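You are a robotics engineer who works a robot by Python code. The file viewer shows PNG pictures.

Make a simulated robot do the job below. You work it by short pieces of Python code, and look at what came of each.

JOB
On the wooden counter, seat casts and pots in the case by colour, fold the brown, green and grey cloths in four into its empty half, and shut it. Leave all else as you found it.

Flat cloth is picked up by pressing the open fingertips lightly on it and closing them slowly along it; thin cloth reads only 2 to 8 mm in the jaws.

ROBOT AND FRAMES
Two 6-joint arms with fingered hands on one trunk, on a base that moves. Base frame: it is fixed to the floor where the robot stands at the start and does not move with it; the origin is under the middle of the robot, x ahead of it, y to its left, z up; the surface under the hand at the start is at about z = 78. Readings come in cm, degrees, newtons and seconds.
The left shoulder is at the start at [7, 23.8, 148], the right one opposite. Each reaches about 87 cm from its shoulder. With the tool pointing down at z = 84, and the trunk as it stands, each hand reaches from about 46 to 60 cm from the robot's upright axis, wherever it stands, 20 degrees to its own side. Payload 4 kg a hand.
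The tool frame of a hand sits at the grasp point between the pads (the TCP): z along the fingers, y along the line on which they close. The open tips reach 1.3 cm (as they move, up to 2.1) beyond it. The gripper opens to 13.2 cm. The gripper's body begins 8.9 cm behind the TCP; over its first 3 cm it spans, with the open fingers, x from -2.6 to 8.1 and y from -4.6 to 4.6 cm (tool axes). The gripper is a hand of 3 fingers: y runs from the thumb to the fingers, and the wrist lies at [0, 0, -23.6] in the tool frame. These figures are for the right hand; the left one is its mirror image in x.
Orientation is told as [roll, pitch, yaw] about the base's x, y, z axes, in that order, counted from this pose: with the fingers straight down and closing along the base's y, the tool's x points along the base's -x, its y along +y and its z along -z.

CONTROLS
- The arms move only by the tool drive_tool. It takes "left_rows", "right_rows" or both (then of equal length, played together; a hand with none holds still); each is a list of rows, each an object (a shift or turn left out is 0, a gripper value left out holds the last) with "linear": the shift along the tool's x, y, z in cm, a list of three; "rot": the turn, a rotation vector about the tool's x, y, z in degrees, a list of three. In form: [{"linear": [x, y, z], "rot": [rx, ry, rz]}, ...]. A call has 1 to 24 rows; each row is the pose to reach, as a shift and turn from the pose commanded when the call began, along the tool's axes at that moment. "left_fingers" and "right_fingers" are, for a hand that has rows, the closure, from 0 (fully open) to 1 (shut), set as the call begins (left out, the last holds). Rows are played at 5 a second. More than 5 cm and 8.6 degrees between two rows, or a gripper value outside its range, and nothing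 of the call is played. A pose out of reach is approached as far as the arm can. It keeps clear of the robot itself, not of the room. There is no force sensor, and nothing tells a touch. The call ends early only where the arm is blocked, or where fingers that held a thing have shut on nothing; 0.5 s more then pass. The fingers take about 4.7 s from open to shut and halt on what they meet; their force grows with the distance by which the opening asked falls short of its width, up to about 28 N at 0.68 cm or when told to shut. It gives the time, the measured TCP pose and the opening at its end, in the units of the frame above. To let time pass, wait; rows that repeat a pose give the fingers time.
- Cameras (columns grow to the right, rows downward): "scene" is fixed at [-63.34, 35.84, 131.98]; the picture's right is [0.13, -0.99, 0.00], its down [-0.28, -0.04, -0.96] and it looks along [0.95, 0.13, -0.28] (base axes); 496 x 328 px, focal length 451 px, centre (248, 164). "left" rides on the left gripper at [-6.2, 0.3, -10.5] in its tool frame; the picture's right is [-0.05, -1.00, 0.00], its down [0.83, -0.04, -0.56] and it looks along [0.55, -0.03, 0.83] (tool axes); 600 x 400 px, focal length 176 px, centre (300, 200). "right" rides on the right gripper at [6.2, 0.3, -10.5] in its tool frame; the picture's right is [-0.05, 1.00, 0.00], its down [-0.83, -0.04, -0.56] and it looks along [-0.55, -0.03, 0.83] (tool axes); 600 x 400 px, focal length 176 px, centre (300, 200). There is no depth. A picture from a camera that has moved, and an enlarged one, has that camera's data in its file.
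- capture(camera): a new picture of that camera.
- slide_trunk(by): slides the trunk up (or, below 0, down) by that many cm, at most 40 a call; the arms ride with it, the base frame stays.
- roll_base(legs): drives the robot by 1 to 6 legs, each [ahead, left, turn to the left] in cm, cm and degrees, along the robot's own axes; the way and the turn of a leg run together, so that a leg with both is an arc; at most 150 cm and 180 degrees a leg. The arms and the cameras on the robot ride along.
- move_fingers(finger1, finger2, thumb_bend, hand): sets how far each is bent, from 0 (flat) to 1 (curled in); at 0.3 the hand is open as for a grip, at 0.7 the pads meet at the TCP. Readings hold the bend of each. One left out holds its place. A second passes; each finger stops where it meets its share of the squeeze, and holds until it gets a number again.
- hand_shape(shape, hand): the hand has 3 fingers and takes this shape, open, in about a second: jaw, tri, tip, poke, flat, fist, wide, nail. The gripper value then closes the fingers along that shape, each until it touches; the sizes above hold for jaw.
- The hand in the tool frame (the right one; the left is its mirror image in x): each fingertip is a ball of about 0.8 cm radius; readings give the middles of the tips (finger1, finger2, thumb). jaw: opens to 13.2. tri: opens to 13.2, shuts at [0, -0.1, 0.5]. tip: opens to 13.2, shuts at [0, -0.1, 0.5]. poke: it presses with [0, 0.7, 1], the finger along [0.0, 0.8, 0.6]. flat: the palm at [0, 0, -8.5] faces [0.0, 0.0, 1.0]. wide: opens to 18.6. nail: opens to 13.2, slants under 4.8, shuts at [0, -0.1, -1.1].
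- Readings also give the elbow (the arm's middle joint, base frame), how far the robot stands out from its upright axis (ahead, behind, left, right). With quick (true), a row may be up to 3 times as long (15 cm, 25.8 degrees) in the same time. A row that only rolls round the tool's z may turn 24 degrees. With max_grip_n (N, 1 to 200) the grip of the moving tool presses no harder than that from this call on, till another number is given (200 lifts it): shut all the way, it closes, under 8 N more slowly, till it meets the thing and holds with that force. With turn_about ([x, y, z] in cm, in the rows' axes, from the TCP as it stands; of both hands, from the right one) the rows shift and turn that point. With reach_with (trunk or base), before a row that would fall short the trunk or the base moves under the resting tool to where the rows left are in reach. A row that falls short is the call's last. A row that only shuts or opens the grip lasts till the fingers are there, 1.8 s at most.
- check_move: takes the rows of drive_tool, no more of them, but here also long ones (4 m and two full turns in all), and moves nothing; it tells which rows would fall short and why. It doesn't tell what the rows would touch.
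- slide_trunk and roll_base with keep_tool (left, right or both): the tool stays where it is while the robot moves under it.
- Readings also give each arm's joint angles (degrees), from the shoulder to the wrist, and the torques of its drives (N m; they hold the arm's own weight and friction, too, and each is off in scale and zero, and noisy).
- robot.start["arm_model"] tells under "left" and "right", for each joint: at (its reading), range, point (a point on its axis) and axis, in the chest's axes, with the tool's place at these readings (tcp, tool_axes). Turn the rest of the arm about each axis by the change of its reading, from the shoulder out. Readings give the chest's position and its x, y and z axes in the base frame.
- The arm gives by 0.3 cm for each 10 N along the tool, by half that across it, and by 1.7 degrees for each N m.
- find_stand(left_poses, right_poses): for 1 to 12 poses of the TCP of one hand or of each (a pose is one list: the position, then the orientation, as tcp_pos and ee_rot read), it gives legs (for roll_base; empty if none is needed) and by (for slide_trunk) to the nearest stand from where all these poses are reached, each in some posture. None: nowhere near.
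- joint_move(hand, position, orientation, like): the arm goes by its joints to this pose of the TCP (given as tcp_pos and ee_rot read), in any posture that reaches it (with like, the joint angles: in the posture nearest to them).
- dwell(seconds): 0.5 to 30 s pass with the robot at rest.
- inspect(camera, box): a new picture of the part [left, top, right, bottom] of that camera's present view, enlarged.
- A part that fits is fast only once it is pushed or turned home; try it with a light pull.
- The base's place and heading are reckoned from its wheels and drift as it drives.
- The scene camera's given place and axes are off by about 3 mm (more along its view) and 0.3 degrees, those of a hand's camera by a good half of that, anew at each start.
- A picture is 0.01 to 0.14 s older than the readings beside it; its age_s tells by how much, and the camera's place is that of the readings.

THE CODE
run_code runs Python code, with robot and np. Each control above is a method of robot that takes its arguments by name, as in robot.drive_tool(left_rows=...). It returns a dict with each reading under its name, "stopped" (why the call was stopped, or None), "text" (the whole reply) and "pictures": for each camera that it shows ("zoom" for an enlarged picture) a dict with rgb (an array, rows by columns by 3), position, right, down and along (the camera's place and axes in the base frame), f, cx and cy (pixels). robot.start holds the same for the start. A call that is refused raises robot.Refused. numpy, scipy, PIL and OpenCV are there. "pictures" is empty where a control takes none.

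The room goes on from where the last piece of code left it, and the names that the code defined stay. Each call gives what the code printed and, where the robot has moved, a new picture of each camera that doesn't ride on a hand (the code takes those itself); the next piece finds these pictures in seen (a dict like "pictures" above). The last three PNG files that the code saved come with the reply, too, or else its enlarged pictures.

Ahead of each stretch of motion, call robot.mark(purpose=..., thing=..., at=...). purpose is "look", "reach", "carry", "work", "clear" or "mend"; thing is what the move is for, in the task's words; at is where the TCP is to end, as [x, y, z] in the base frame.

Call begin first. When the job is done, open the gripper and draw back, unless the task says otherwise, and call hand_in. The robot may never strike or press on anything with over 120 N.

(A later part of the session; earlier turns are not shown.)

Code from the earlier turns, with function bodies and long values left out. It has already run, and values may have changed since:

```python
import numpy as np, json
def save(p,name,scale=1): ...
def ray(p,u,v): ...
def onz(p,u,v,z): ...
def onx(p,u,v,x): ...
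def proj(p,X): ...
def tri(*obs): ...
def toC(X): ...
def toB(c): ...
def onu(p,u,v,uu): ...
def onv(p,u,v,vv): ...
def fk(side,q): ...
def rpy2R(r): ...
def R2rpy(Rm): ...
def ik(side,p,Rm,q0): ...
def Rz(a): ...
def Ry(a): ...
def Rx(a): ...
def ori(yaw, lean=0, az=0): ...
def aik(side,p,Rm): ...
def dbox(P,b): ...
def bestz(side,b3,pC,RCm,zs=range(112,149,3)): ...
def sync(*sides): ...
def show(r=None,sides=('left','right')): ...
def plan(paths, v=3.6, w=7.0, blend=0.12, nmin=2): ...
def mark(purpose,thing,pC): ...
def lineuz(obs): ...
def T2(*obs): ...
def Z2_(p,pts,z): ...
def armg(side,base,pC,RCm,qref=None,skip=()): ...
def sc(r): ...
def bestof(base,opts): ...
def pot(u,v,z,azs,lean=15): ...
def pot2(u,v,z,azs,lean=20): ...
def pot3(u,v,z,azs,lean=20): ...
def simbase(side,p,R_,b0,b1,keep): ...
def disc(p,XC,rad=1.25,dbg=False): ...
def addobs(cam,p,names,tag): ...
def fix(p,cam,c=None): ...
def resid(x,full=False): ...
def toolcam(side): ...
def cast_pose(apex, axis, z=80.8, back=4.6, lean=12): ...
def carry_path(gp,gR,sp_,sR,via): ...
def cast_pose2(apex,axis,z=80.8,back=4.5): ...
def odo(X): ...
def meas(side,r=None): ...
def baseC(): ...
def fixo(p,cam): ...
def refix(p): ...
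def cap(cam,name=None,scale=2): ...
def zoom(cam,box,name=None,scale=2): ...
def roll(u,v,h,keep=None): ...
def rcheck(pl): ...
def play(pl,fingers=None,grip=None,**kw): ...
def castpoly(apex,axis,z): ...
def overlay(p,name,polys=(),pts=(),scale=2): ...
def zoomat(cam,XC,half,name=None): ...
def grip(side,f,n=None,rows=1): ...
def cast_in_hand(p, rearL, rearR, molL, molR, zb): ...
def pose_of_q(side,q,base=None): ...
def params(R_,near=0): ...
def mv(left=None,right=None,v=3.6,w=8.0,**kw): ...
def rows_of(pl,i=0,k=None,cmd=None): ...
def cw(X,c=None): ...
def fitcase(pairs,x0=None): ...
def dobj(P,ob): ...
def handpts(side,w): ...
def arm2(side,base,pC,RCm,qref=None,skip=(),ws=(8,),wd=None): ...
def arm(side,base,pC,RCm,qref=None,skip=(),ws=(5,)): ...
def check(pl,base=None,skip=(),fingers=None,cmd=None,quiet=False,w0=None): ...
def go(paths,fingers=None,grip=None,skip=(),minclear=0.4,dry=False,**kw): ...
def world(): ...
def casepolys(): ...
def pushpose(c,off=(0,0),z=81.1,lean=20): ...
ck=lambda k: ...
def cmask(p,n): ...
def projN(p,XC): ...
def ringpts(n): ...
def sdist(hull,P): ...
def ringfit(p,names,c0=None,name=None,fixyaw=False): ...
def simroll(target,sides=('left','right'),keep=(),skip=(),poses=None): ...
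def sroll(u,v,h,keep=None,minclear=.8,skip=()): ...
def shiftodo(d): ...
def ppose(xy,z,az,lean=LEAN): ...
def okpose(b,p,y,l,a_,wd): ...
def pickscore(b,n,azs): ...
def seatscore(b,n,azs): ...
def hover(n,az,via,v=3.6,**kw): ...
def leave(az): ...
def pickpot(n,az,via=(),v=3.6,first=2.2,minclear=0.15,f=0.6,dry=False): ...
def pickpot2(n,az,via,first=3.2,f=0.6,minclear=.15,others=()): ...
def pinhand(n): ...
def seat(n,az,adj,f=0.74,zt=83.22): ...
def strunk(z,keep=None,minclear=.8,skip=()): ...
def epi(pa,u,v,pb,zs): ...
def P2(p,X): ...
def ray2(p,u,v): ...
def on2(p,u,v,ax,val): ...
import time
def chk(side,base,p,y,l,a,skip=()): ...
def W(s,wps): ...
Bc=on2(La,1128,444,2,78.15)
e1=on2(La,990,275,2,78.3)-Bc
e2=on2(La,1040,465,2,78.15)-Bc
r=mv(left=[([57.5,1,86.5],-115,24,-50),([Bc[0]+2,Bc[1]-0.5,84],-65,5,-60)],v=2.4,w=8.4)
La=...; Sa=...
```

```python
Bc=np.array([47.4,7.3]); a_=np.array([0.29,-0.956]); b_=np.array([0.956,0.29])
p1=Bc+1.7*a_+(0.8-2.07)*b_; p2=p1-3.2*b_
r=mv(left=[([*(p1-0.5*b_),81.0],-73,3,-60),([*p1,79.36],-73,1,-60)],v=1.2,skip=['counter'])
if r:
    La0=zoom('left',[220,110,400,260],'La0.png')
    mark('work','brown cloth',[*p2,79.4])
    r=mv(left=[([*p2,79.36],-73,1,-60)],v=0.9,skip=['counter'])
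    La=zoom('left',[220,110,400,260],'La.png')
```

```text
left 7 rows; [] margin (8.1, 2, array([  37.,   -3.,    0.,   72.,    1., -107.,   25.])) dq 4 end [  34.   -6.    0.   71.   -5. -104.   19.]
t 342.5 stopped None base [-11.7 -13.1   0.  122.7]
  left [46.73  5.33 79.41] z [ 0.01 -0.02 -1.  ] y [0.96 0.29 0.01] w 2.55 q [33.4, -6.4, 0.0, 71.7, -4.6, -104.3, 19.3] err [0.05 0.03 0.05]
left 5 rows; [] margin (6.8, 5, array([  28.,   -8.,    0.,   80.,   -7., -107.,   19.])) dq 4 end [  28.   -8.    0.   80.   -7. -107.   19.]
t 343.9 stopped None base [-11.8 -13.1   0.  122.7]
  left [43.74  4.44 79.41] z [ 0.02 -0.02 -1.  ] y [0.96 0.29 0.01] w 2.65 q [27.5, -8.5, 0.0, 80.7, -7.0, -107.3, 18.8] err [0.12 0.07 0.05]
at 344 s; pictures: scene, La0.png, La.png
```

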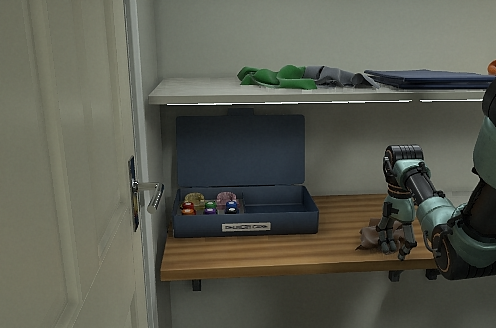

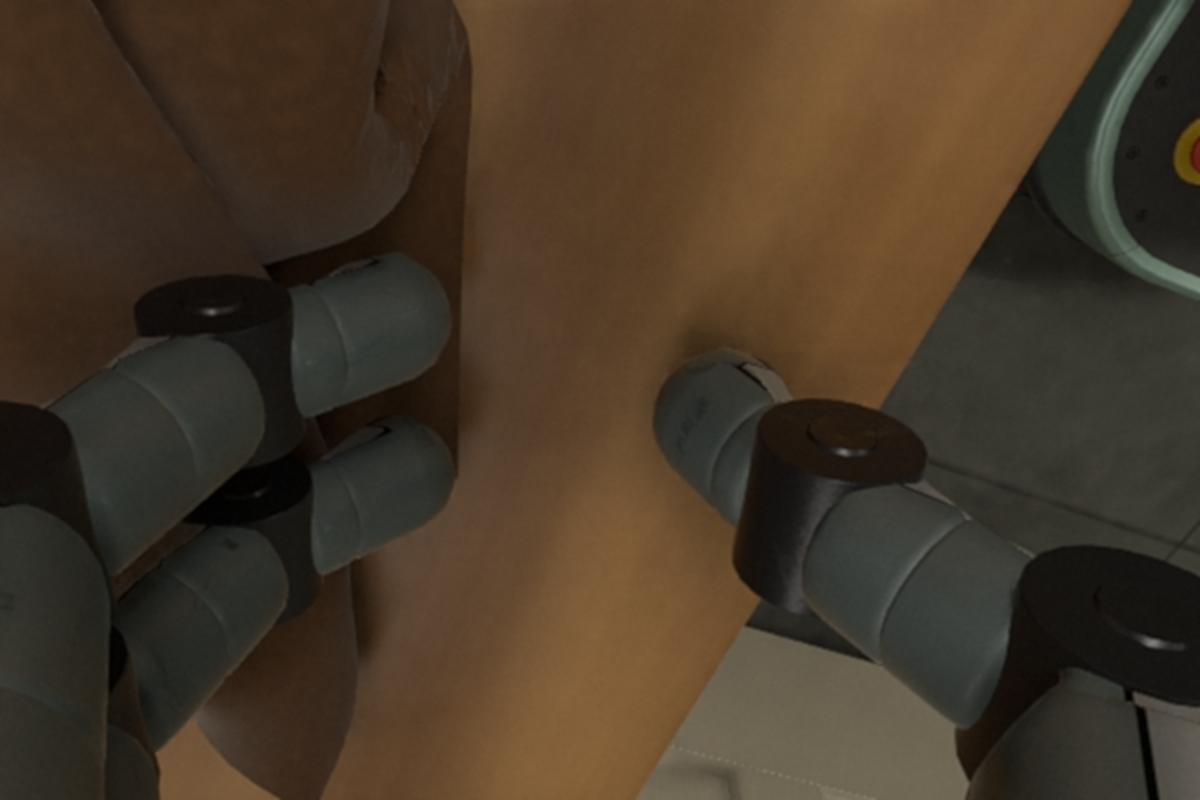

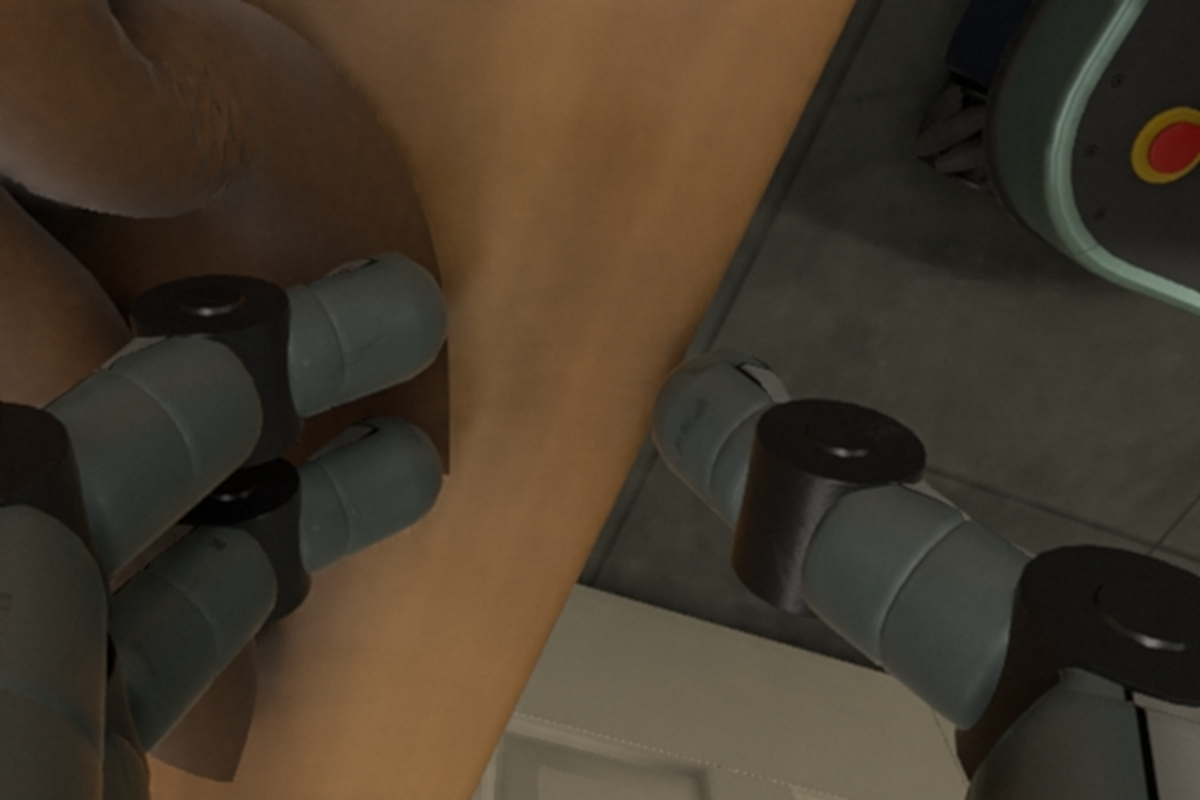

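```python
Bn=on2(La,450,474,2,78.15); print(Bn, np.round([on2(La,*uv,2,z) for uv,z in [((130,320),79.5),((215,205),79.3)]],1))
p3=Bn[:2]+1.45*a_+(3.55-2.1)*b_
mark('reach','brown cloth',[*p3,79.3])
r=mv(left=[([*(p2+0.8*b_),80.4],-73,1,-60),([*(p3-0.3*b_),80.3],-73,1,-60),([*p3,79.25],-73,2,10)],v=1.0,skip=['counter'])
if r:
    La0=zoom('left',[220,110,400,260],'La0.png')
```

```text
[44.63  6.42 78.15] [[48.9  4.8 79.5]
 [48.2  3.2 79.3]]
left 6 rows; [] margin (7.0, 2, array([  30.,   -8.,    0.,   79.,   -6., -108.,   19.])) dq 4 end [  32.   -7.    0.   73.   -6. -103.   19.]
t 345.4 stopped None base [-11.8 -13.1   0.  122.7]
  left [46.48  5.5  79.45] z [ 0.03  0.01 -1.  ] y [0.96 0.29 0.03] w 2.55 q [32.1, -7.0, 0.0, 73.6, -6.5, -103.9, 19.0] err [0.05 0.04 0.2 ]
at 346 s; pictures: scene, La0.png
```

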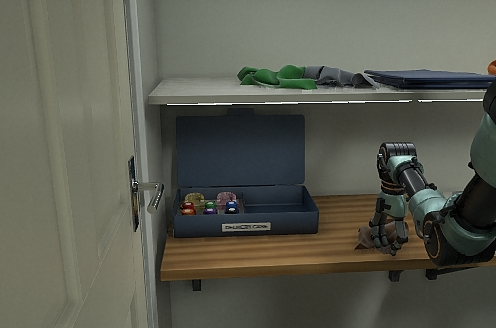

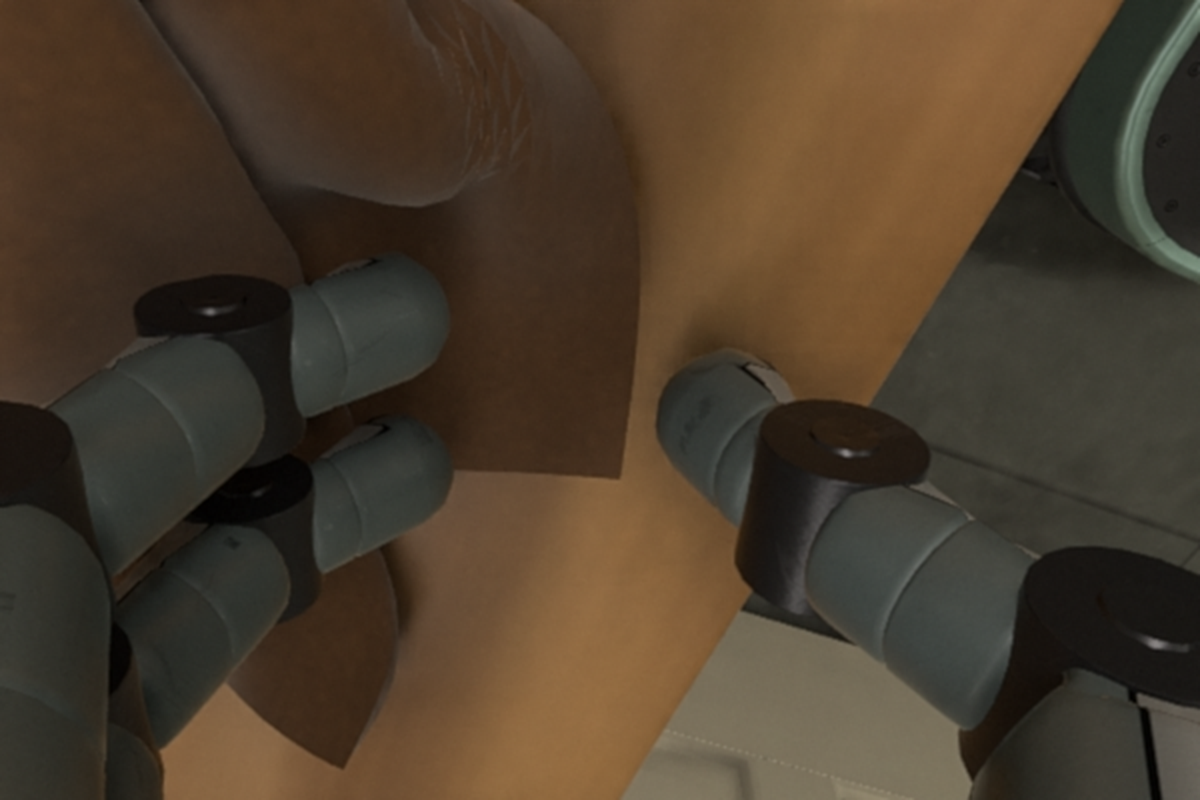

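```python
grip('left',1,25)
La0=zoom('left',[220,110,400,260],'La0.png')
r=mv(left=[([46,6.5,84],-78,8,-40)],v=1.3,skip=['counter'])
La=zoom('left',[200,90,420,280],'La.png')
```

```text
t 347.8 left w 0.0 tips [[-1.25, -0.23, 0.4], [1.15, -0.22, 0.44], [0.0, -0.11, 0.2]] pos [46.52  5.53 79.28]
left 5 rows; [] margin (6.0, 5, array([  30.,   -3.,    0.,   85.,    3., -109.,   14.])) dq 4 end [  30.   -3.    0.   85.    3. -109.   14.]
t 349.3 stopped None base [-11.7 -13.1   0.  122.7]
  left [46.04  6.52 83.93] z [ 0.1  -0.09 -0.99] y [0.97 0.21 0.08] w 0.0 q [30.0, -3.2, 0.0, 85.6, 2.3, -109.4, 14.2] err [ 0.04  0.02 -0.07]
at 350 s; pictures: scene, La0.png, La.png
```

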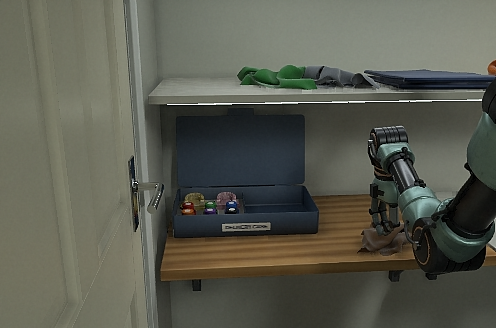

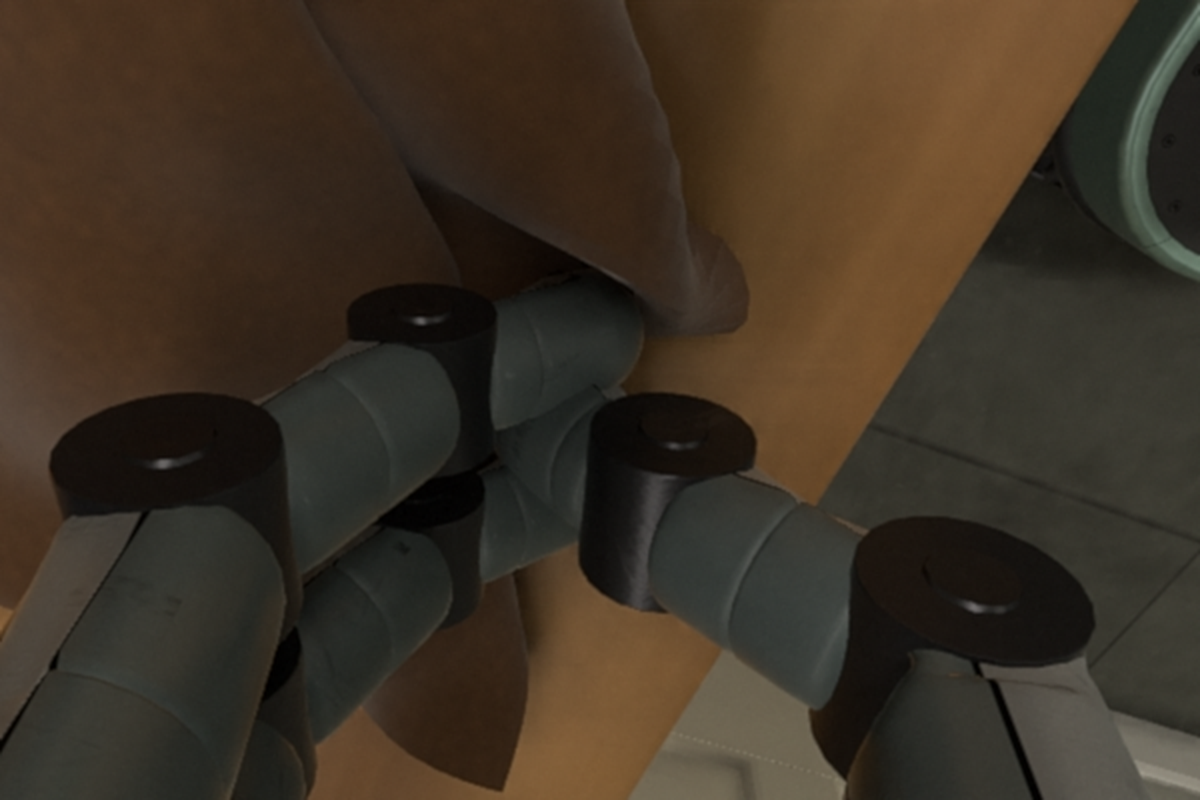

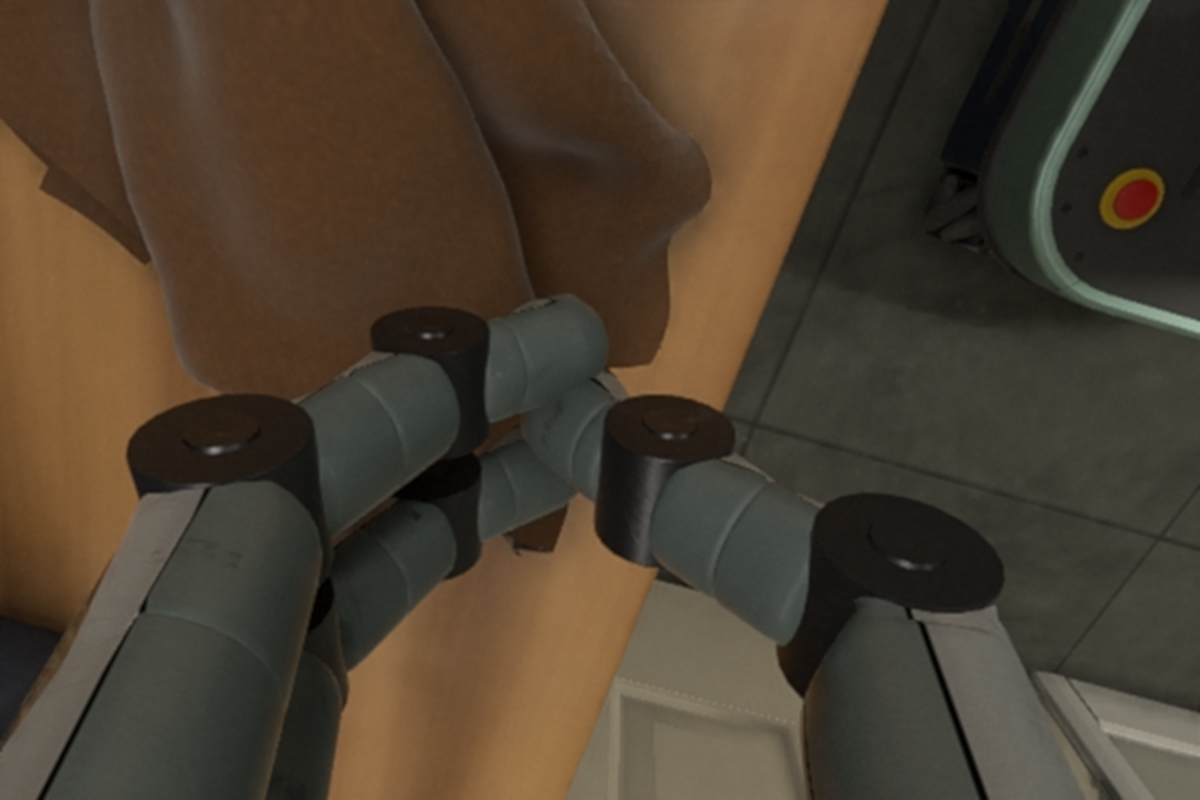

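```python
mark('mend','brown cloth',[46,4,79.3])
grip('left',0.74)
La=zoom('left',[200,80,420,270],'La.png'); Sa=zoom('scene',[345,215,425,268],'Sa.png')
```

```text
t 351.0 left w 3.7 tips [[-1.19, 2.71, 0.53], [1.2, 2.55, 0.64], [0.01, -2.8, 0.39]] pos [46.04  6.6  83.94]
at 351 s; pictures: scene, La.png, Sa.png
```

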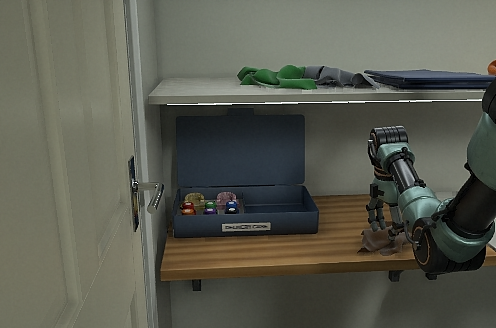

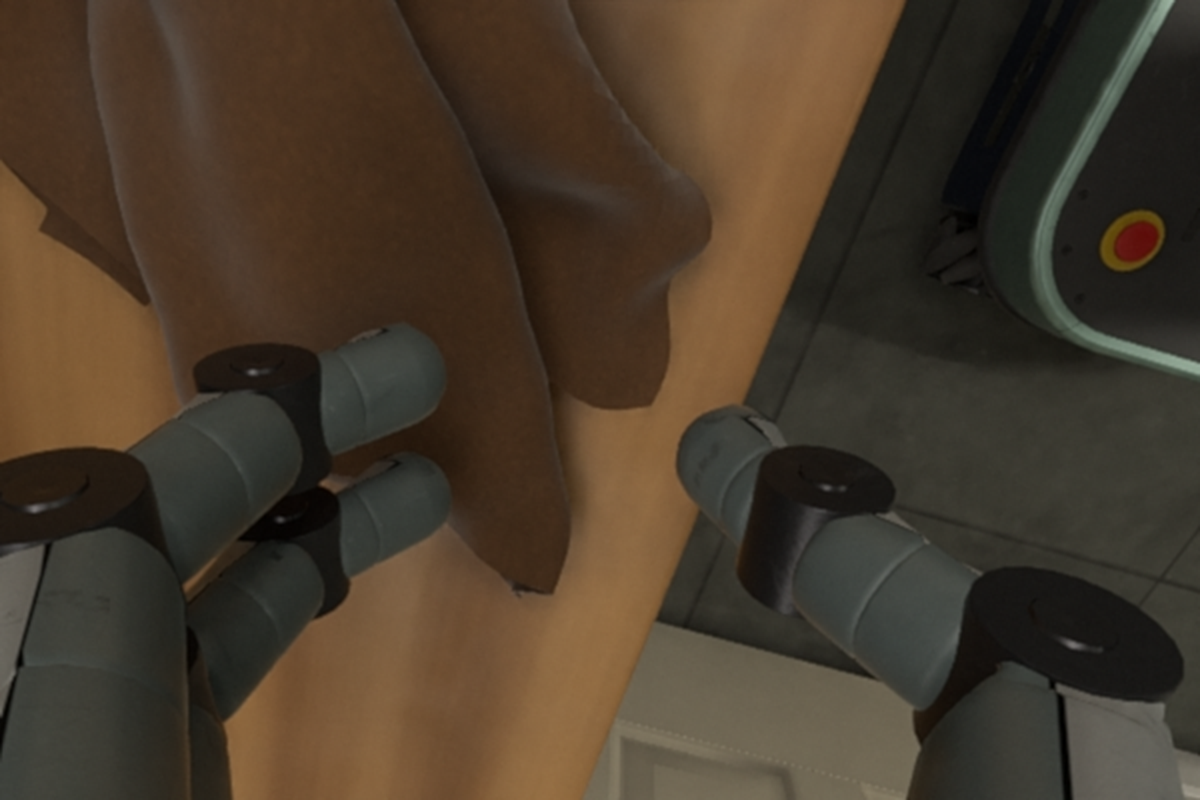

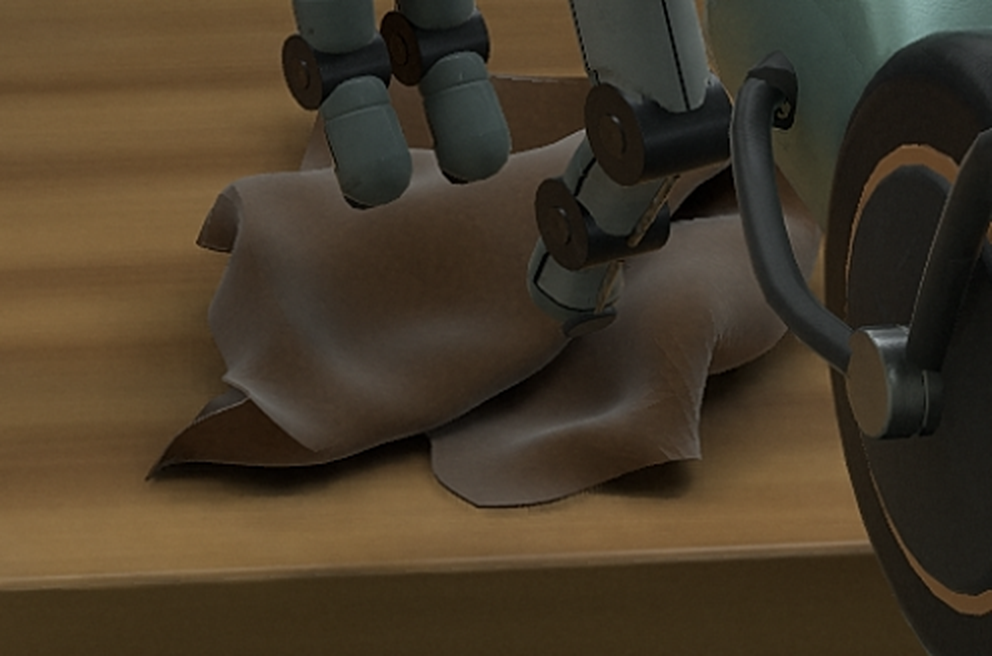

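```python
Lb=zoom('left',[280,130,350,230],'Lb.png'); Sb=zoom('scene',[358,235,402,260],'Sb.png')
print(np.round([on2(La,*uv,2,78.2) for uv in [(655,405),(600,407),(553,385),(668,365),(668,290)]],1))
```

```text
[[44.1  7.2 78.2]
 [45.3  7.6 78.2]
 [46.5  7.4 78.2]
 [44.1  6.2 78.2]
 [44.7  4.6 78.2]]
at 351 s; pictures: Lb.png, Sb.png
```

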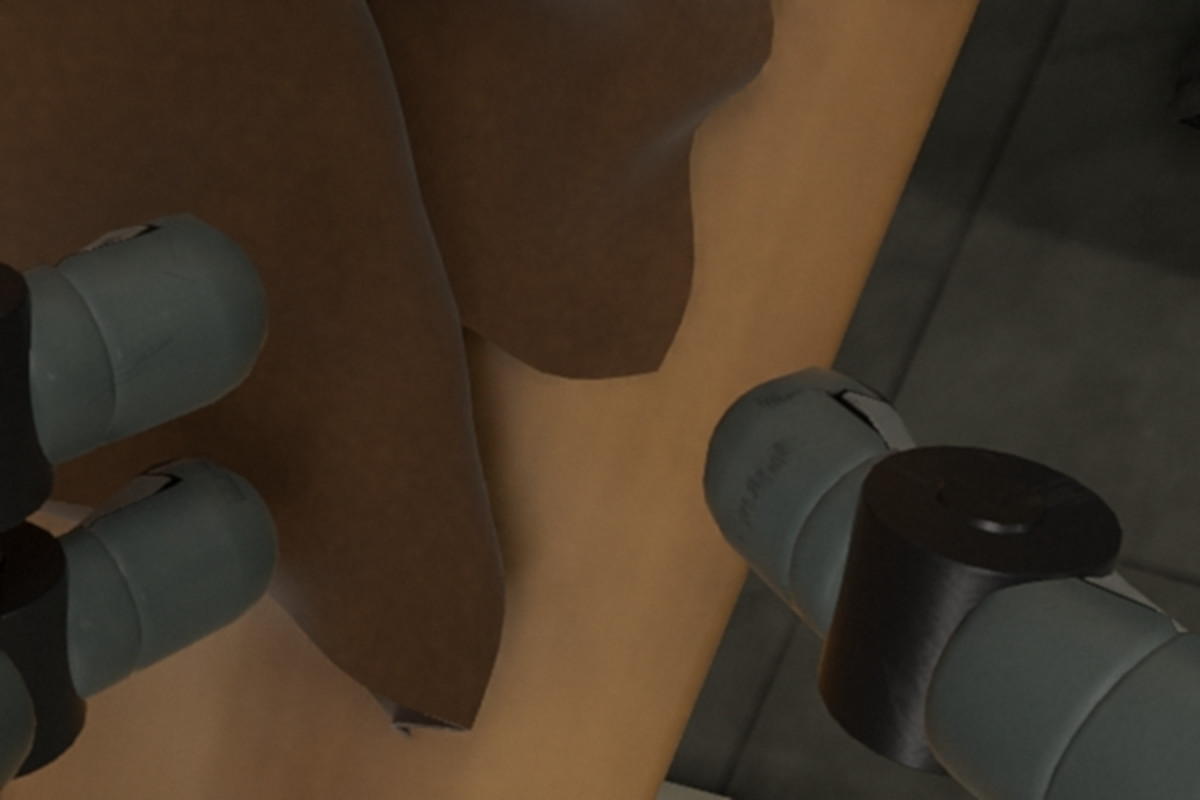

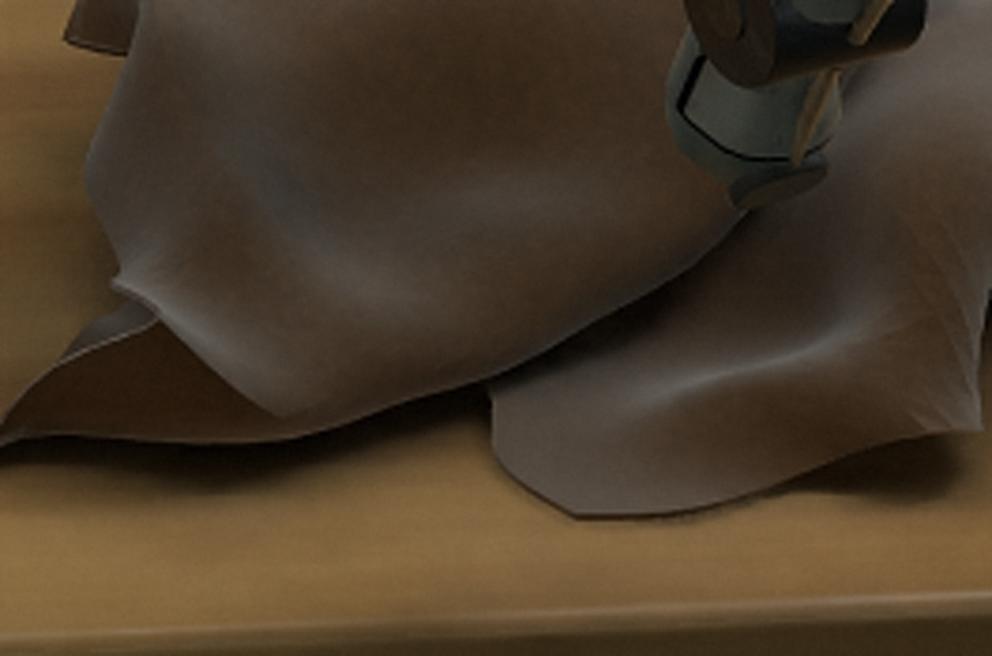

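```python
print(T2((La,710,230),(Sa,698,458)))
mark('reach','brown cloth',[45.8,4.8,79.3])
r=mv(left=[([45.6,4.9,82],-172,4,-50)],v=1.5,w=8.4,fingers={'left':0.8})
if r:
    La=zoom('left',[210,100,400,260],'La.png')
```

```text
(array([44.17,  2.88, 78.76]), [0.3, 0.3])
left 13 rows; [('counter', 2.57, 'th0', 13)] margin (6.0, 1, array([  30.,   -3.,    0.,   85.,    2., -109.,   12.])) dq 8 end [  31.   -6.    0.   80.   -3. -108.  -80.]
t 354.1 stopped None base [-11.7 -13.1   0.  122.7]
  left [45.63  4.95 81.98] z [ 0.04 -0.06 -1.  ] y [ 0.13 -0.99  0.06] w 2.67 q [30.9, -6.3, 0.0, 80.5, -2.4, -108.7, -79.9] err [ 0.03  0.05 -0.02]
at 354 s; pictures: scene, La.png
```

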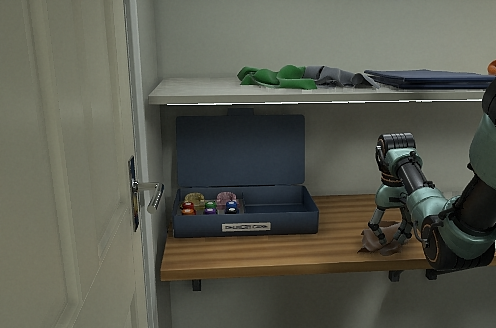

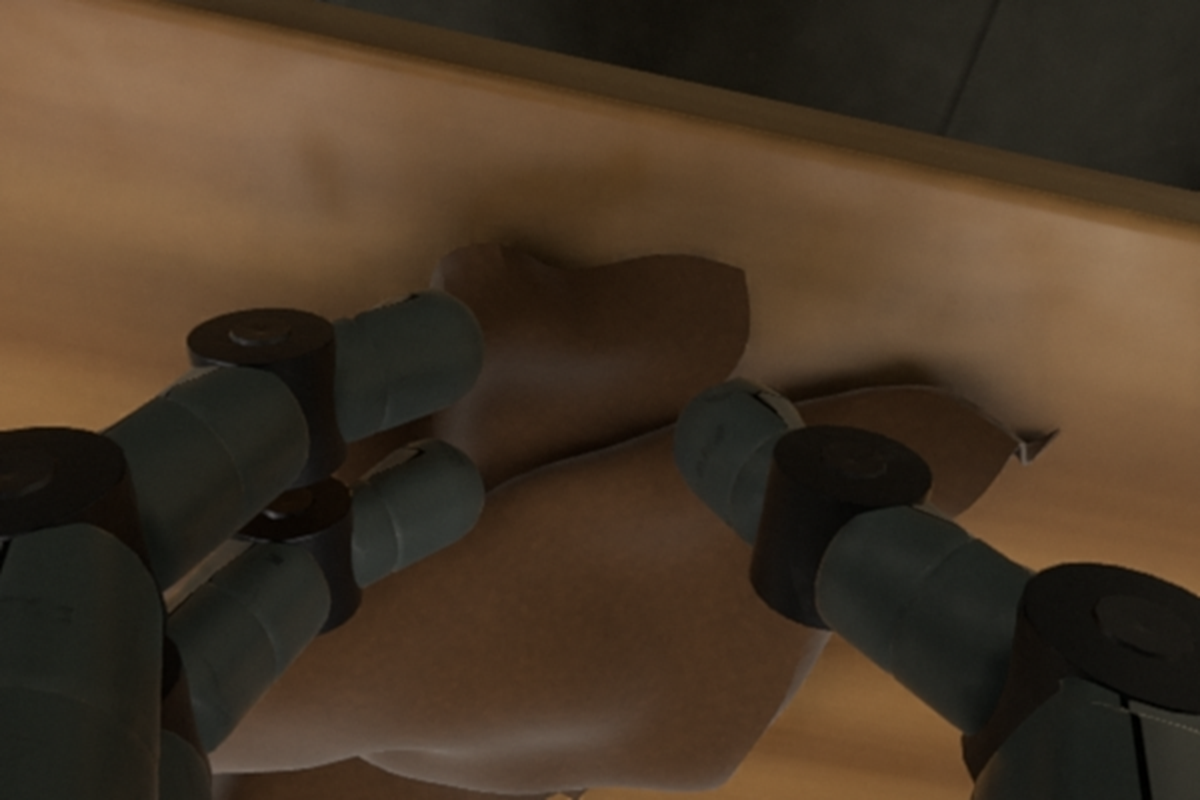

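```python
print(np.round([on2(La,*uv,2,z) for uv,z in [((745,270),78.2),((750,320),78.2),((735,368),78.2),((680,424),79),((490,490),79.5),((440,255),79),((570,265),79)]],1))
r=mv(left=[([45.6,4.75,79.27],-170,2,-80)],v=1.0,skip=['counter'])
if r:
    La=zoom('left',[220,110,390,250],'La.png')
```

```text
[[43.9  7.2 78.2]
 [44.7  7.5 78.2]
 [45.6  7.6 78.2]
 [46.4  6.8 79. ]
 [48.2  3.8 79.5]
 [44.4  2.5 79. ]
 [44.1  4.4 79. ]]
left 4 rows; [] margin (7.0, 1, array([  31.,   -6.,    0.,   79.,   -3., -108.,  -80.])) dq 3 end [  32.   -7.    0.   74.   -4. -105.  -78.]
t 355.2 stopped None base [-11.8 -13.1   0.  122.8]
  left [45.68  4.8  79.48] z [ 0.01 -0.04 -1.  ] y [ 0.17 -0.98  0.04] w 2.7 q [31.4, -6.7, 0.0, 74.9, -3.6, -105.4, -77.7] err [0.08 0.05 0.21]
at 355 s; pictures: scene, La.png
```

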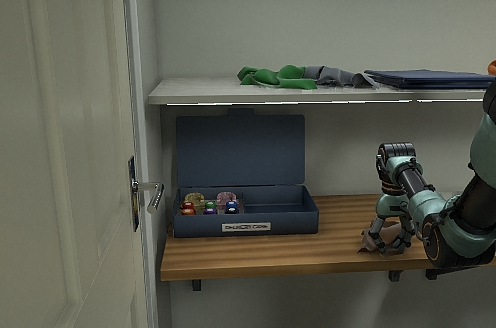

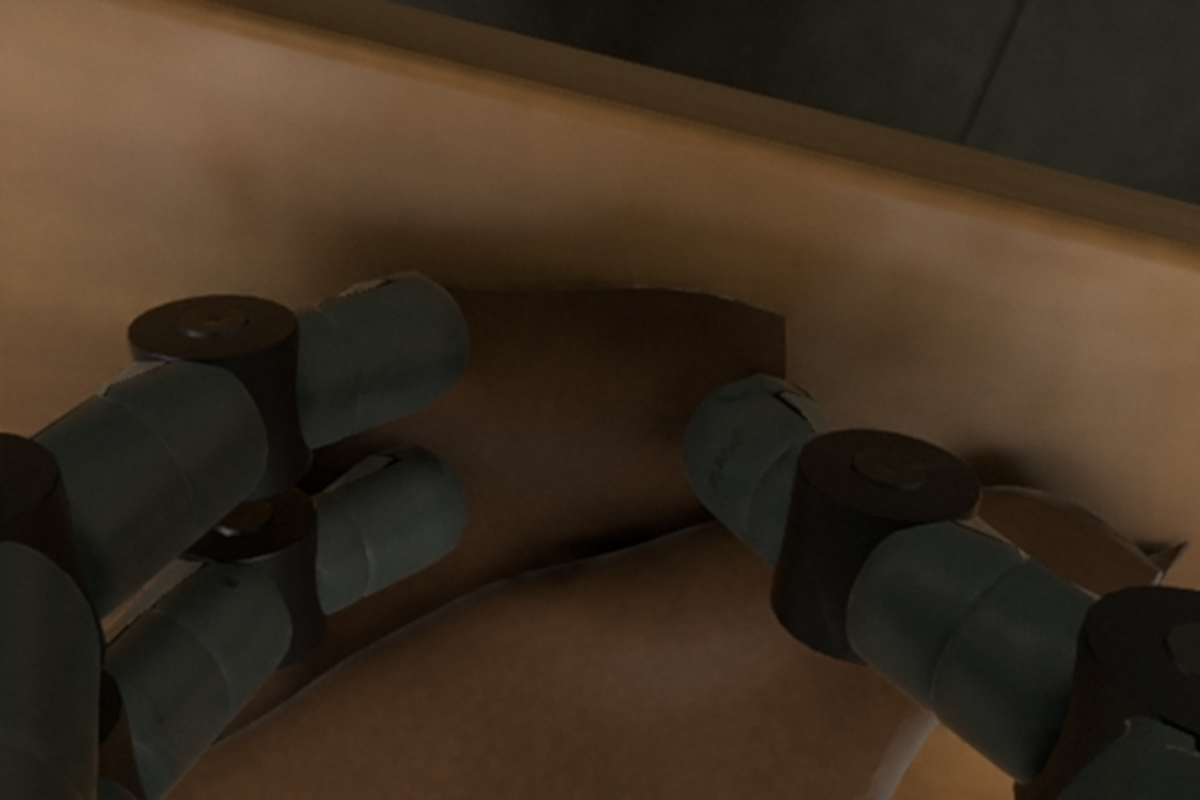

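```python
r=grip('left',1,25)
La0=zoom('left',[220,110,390,250],'La0.png')
```

```text
t 357.3 left w 0.0 tips [[-1.18, 0.19, 0.54], [1.14, 0.29, 0.53], [0.01, -0.7, 0.27]] pos [45.72  4.79 79.39]
at 357 s; pictures: scene, La0.png
```

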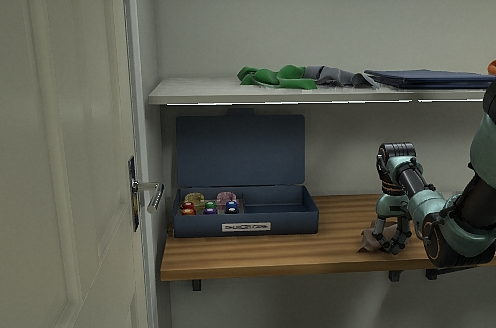

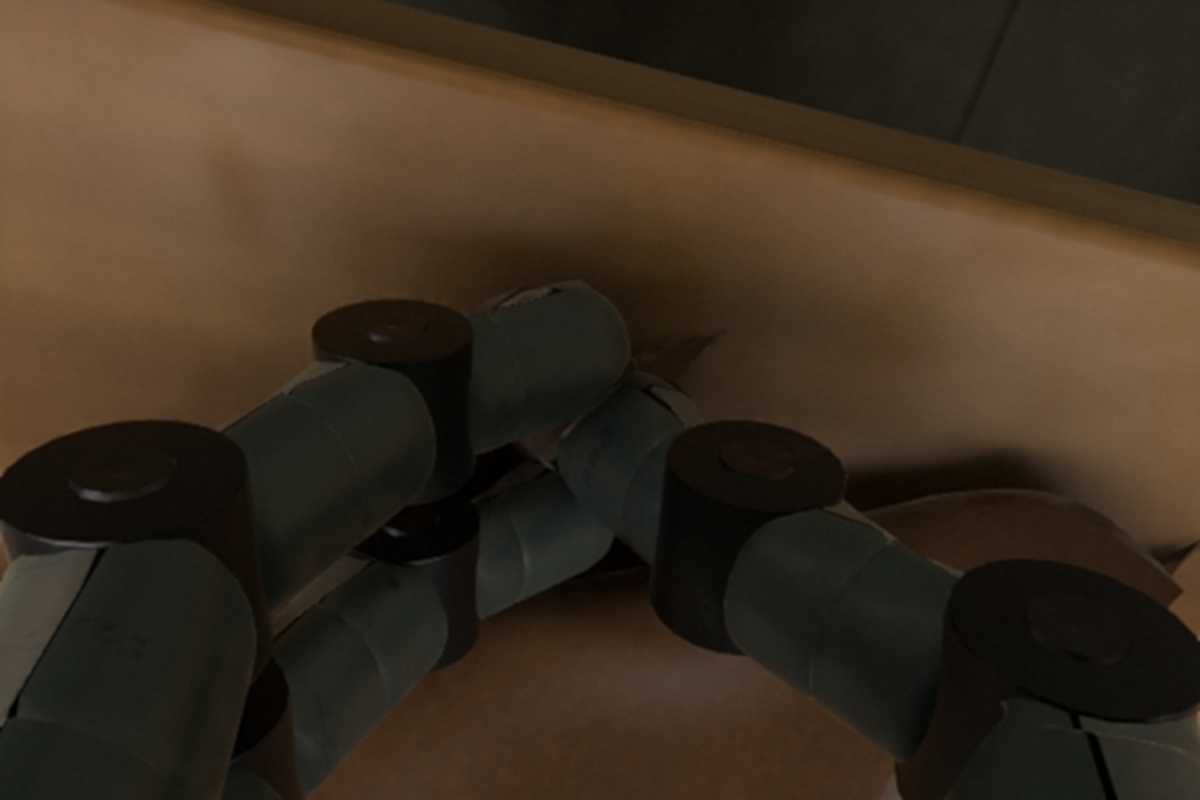

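```python
mark('carry','brown cloth',[38,-6,114])
r=mv(left=[([44,3,86],-170,15,-45),([38,-6,97],-170,40,-62)],v=2.2,skip=['counter'])
if r: r=strunk(140)
if r:
    mark('reach','brown cloth',[31,-19,95])
    r=mv(right=[([31,-22,96],-122,78,58)],v=2.6)
time.sleep(1.5)
Ra=cap('right','Ra.png'); La=cap('left','La.png'); Sa=zoom('scene',[400,120,496,260],'Sa.png')
```

```text
left 12 rows; [] margin (-0.4, 12, array([  18.,  -10.,    0.,  120.,   28., -114.,  -62.])) dq 8 end [  18.  -10.    0.  120.   28. -114.  -62.]
NOT RUN: left hand would fall short: row 12 (row 12: the arm would meet the robot's body; short by 0.8 cm and 1.0 degrees; the last pose is in reach with the trunk moved by 5.0 cm; with reach_with the robot looks for a place from which the rows are in reach)
at 357 s; pictures: scene, Ra.png, La.png, Sa.png
```

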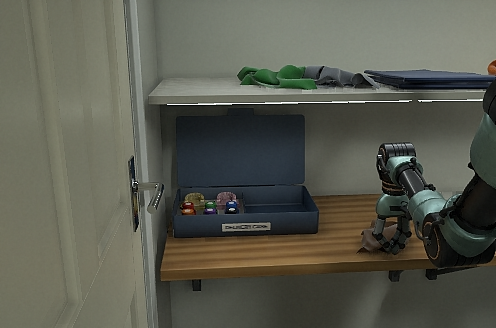

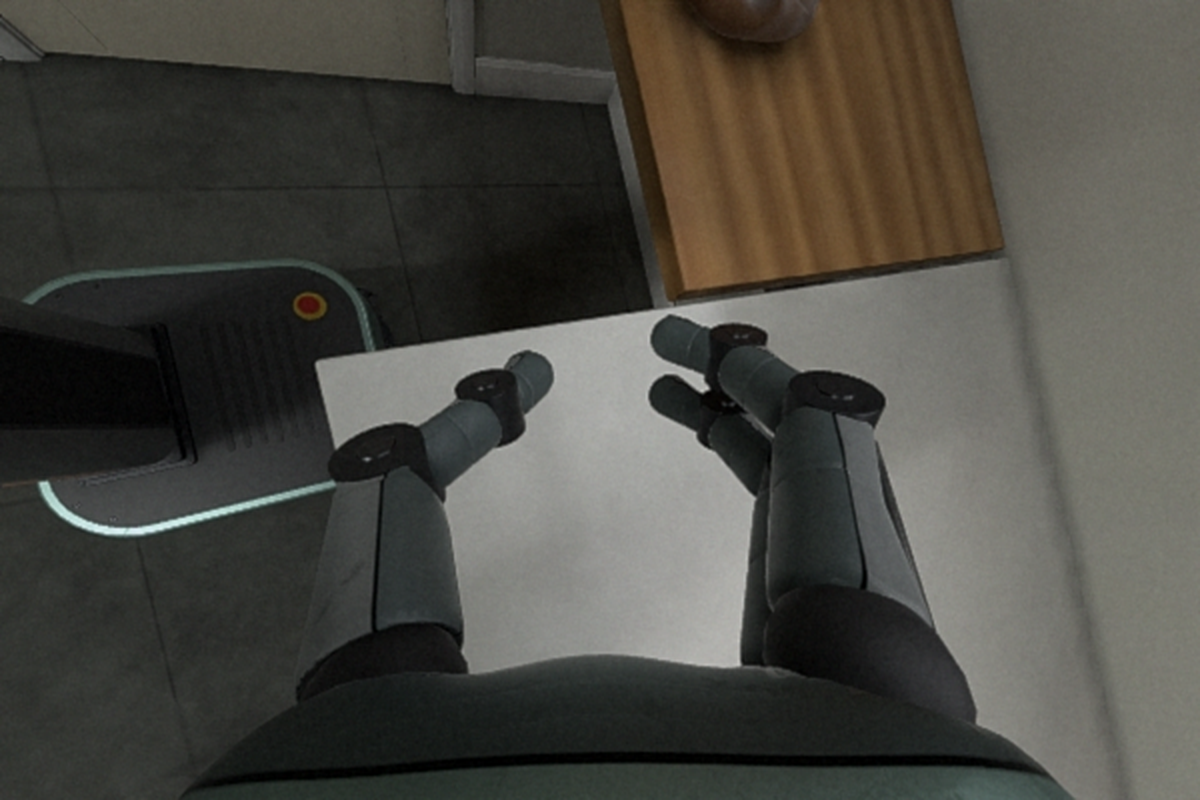

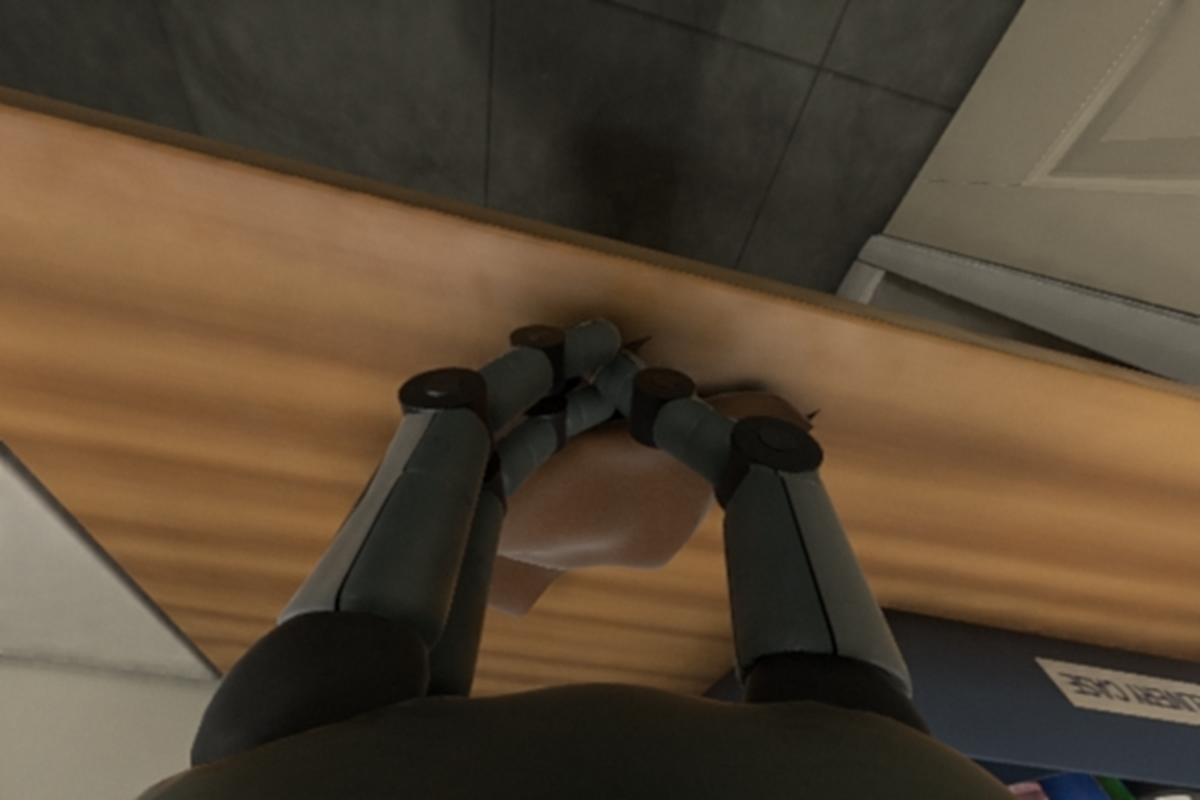

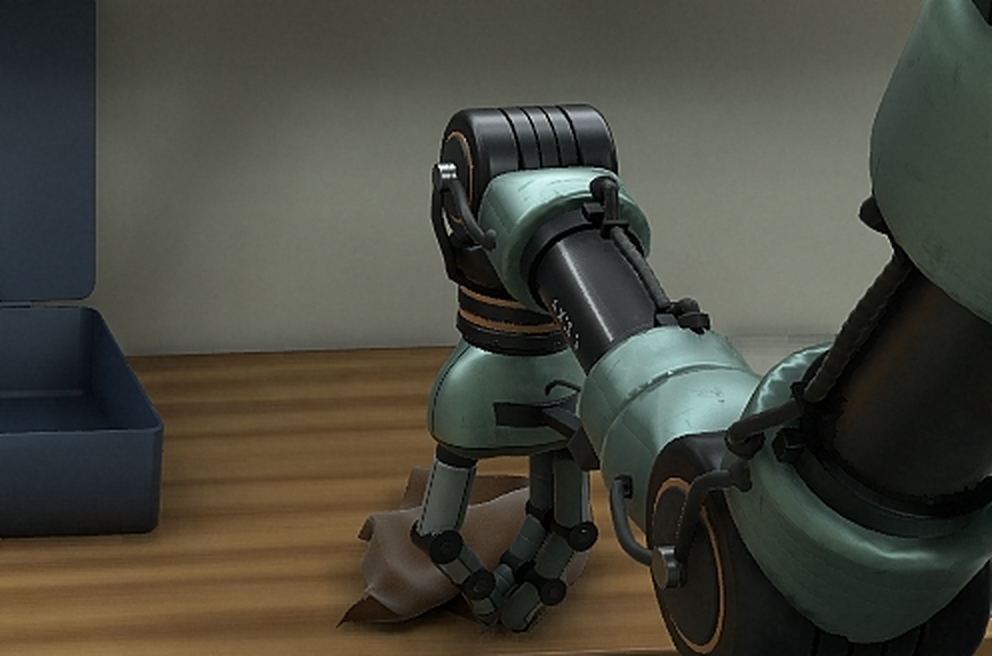

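```python
mark('carry','brown cloth',[38,12,114])
r=mv(left=[([44,3,86],-170,15,-45),([38,-6,96.5],-170,45,-66)],v=2.2,skip=['counter'])
if r: r=strunk(140)
if r: r=sroll(-12,5,0)
if r:
    mark('reach','brown cloth',[31,-3,95])
    r=mv(right=[([31,-3.5,96],-122,78,58)],v=2.6)
if r:
    time.sleep(1.5)
    Ra=cap('right','Ra.png'); La=cap('left','La.png'); Sa=zoom('scene',[320,120,440,260],'Sa.png')
```

```text
left 12 rows; [] margin (2.7, 7, array([  21.,   -5.,    0.,  107.,   20., -112.,  -69.])) dq 8 end [  16.   -4.    0.  119.   39. -109.  -58.]
t 360.2 stopped None base [-11.8 -13.1   0.  122.7]
  left [37.99 -5.92 96.41] z [ 0.29 -0.65 -0.7 ] y [ 0.06 -0.72  0.69] w 0.0 q [15.9, -3.9, 0.0, 119.5, 38.9, -108.5, -57.8] err [-0.01  0.08 -0.09]
base move left [('shelf', 8.34, 'f0', np.float64(1.0)), ('led', 8.96, 'f0', np.float64(1.0)), ('cloths2', 13.4, 'f0', np.float64(1.0))] margin 6.4 end [ 38.    -6.   113.77]
base move right [('table', 8.38, 'th0', np.float64(0.0)), ('counter', 15.18, 'f0', np.float64(0.0)), ('shelf', 15.67, 'f2', np.float64(1.0))] margin 9.7 end [ 29.71 -27.99 106.25]
t 363.2 stopped None base [-11.7 -13.1   0.  140. ]
  left [ 38.    -5.92 113.64] z [ 0.29 -0.65 -0.71] y [ 0.06 -0.72  0.69] w 0.0 q [15.9, -3.9, 0.0, 119.5, 38.9, -108.5, -57.9] err [0. 0. 0.]
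  right [ 29.68 -28.03 106.17] z [ 0.4   0.54 -0.74] y [ 0.92 -0.18  0.36] w 3.45 q [-10.4, 18.7, 0.0, 134.7, 46.0, -86.8, 25.8] err [0. 0. 0.]
base move left [('shelf', 8.36, 'f0', np.float64(0.0)), ('led', 8.98, 'f0', np.float64(0.0)), ('cloths2', 13.37, 'f0', np.float64(0.08))] margin 6.8 end [ 37.73  12.14 113.64]
base move right [('shelf', 15.71, 'f2', np.float64(0.0)), ('led', 16.32, 'f2', np.float64(0.0)), ('cloths2', 22.26, 'f1', np.float64(1.0))] margin 9.7 end [ 29.4   -9.97 106.17]
t 365.7 stopped None base [-11.8   5.1   0.  140. ]
  left [ 37.95  12.21 113.75] z [ 0.29 -0.65 -0.71] y [ 0.06 -0.72  0.69] w 0.0 q [16.2, -4.2, 0.0, 119.4, 38.6, -108.9, -57.9] err [0. 0. 0.]
  right [ 29.65  -9.84 106.25] z [ 0.4   0.53 -0.75] y [ 0.92 -0.18  0.36] w 3.45 q [-10.2, 18.5, 0.0, 134.7, 45.9, -87.0, 25.7] err [0. 0. 0.]
right 7 rows; [] margin (10.6, 1, array([-11.,  18.,   0., 133.,  47., -84.,  25.])) dq 10 end [-18.   8.   0.  99.  90. -56.  -3.]
t 368.4 stopped None base [-11.8   5.    0.  140. ]
  right [31.01 -3.62 96.01] z [ 0.52  0.83 -0.21] y [ 0.85 -0.53  0.  ] w 3.45 q [-18.1, 8.5, 0.0, 99.1, 89.7, -55.6, -2.9] err [ 0.01 -0.12  0.01]
at 371 s; pictures: scene, Ra.png, La.png, Sa.png
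```

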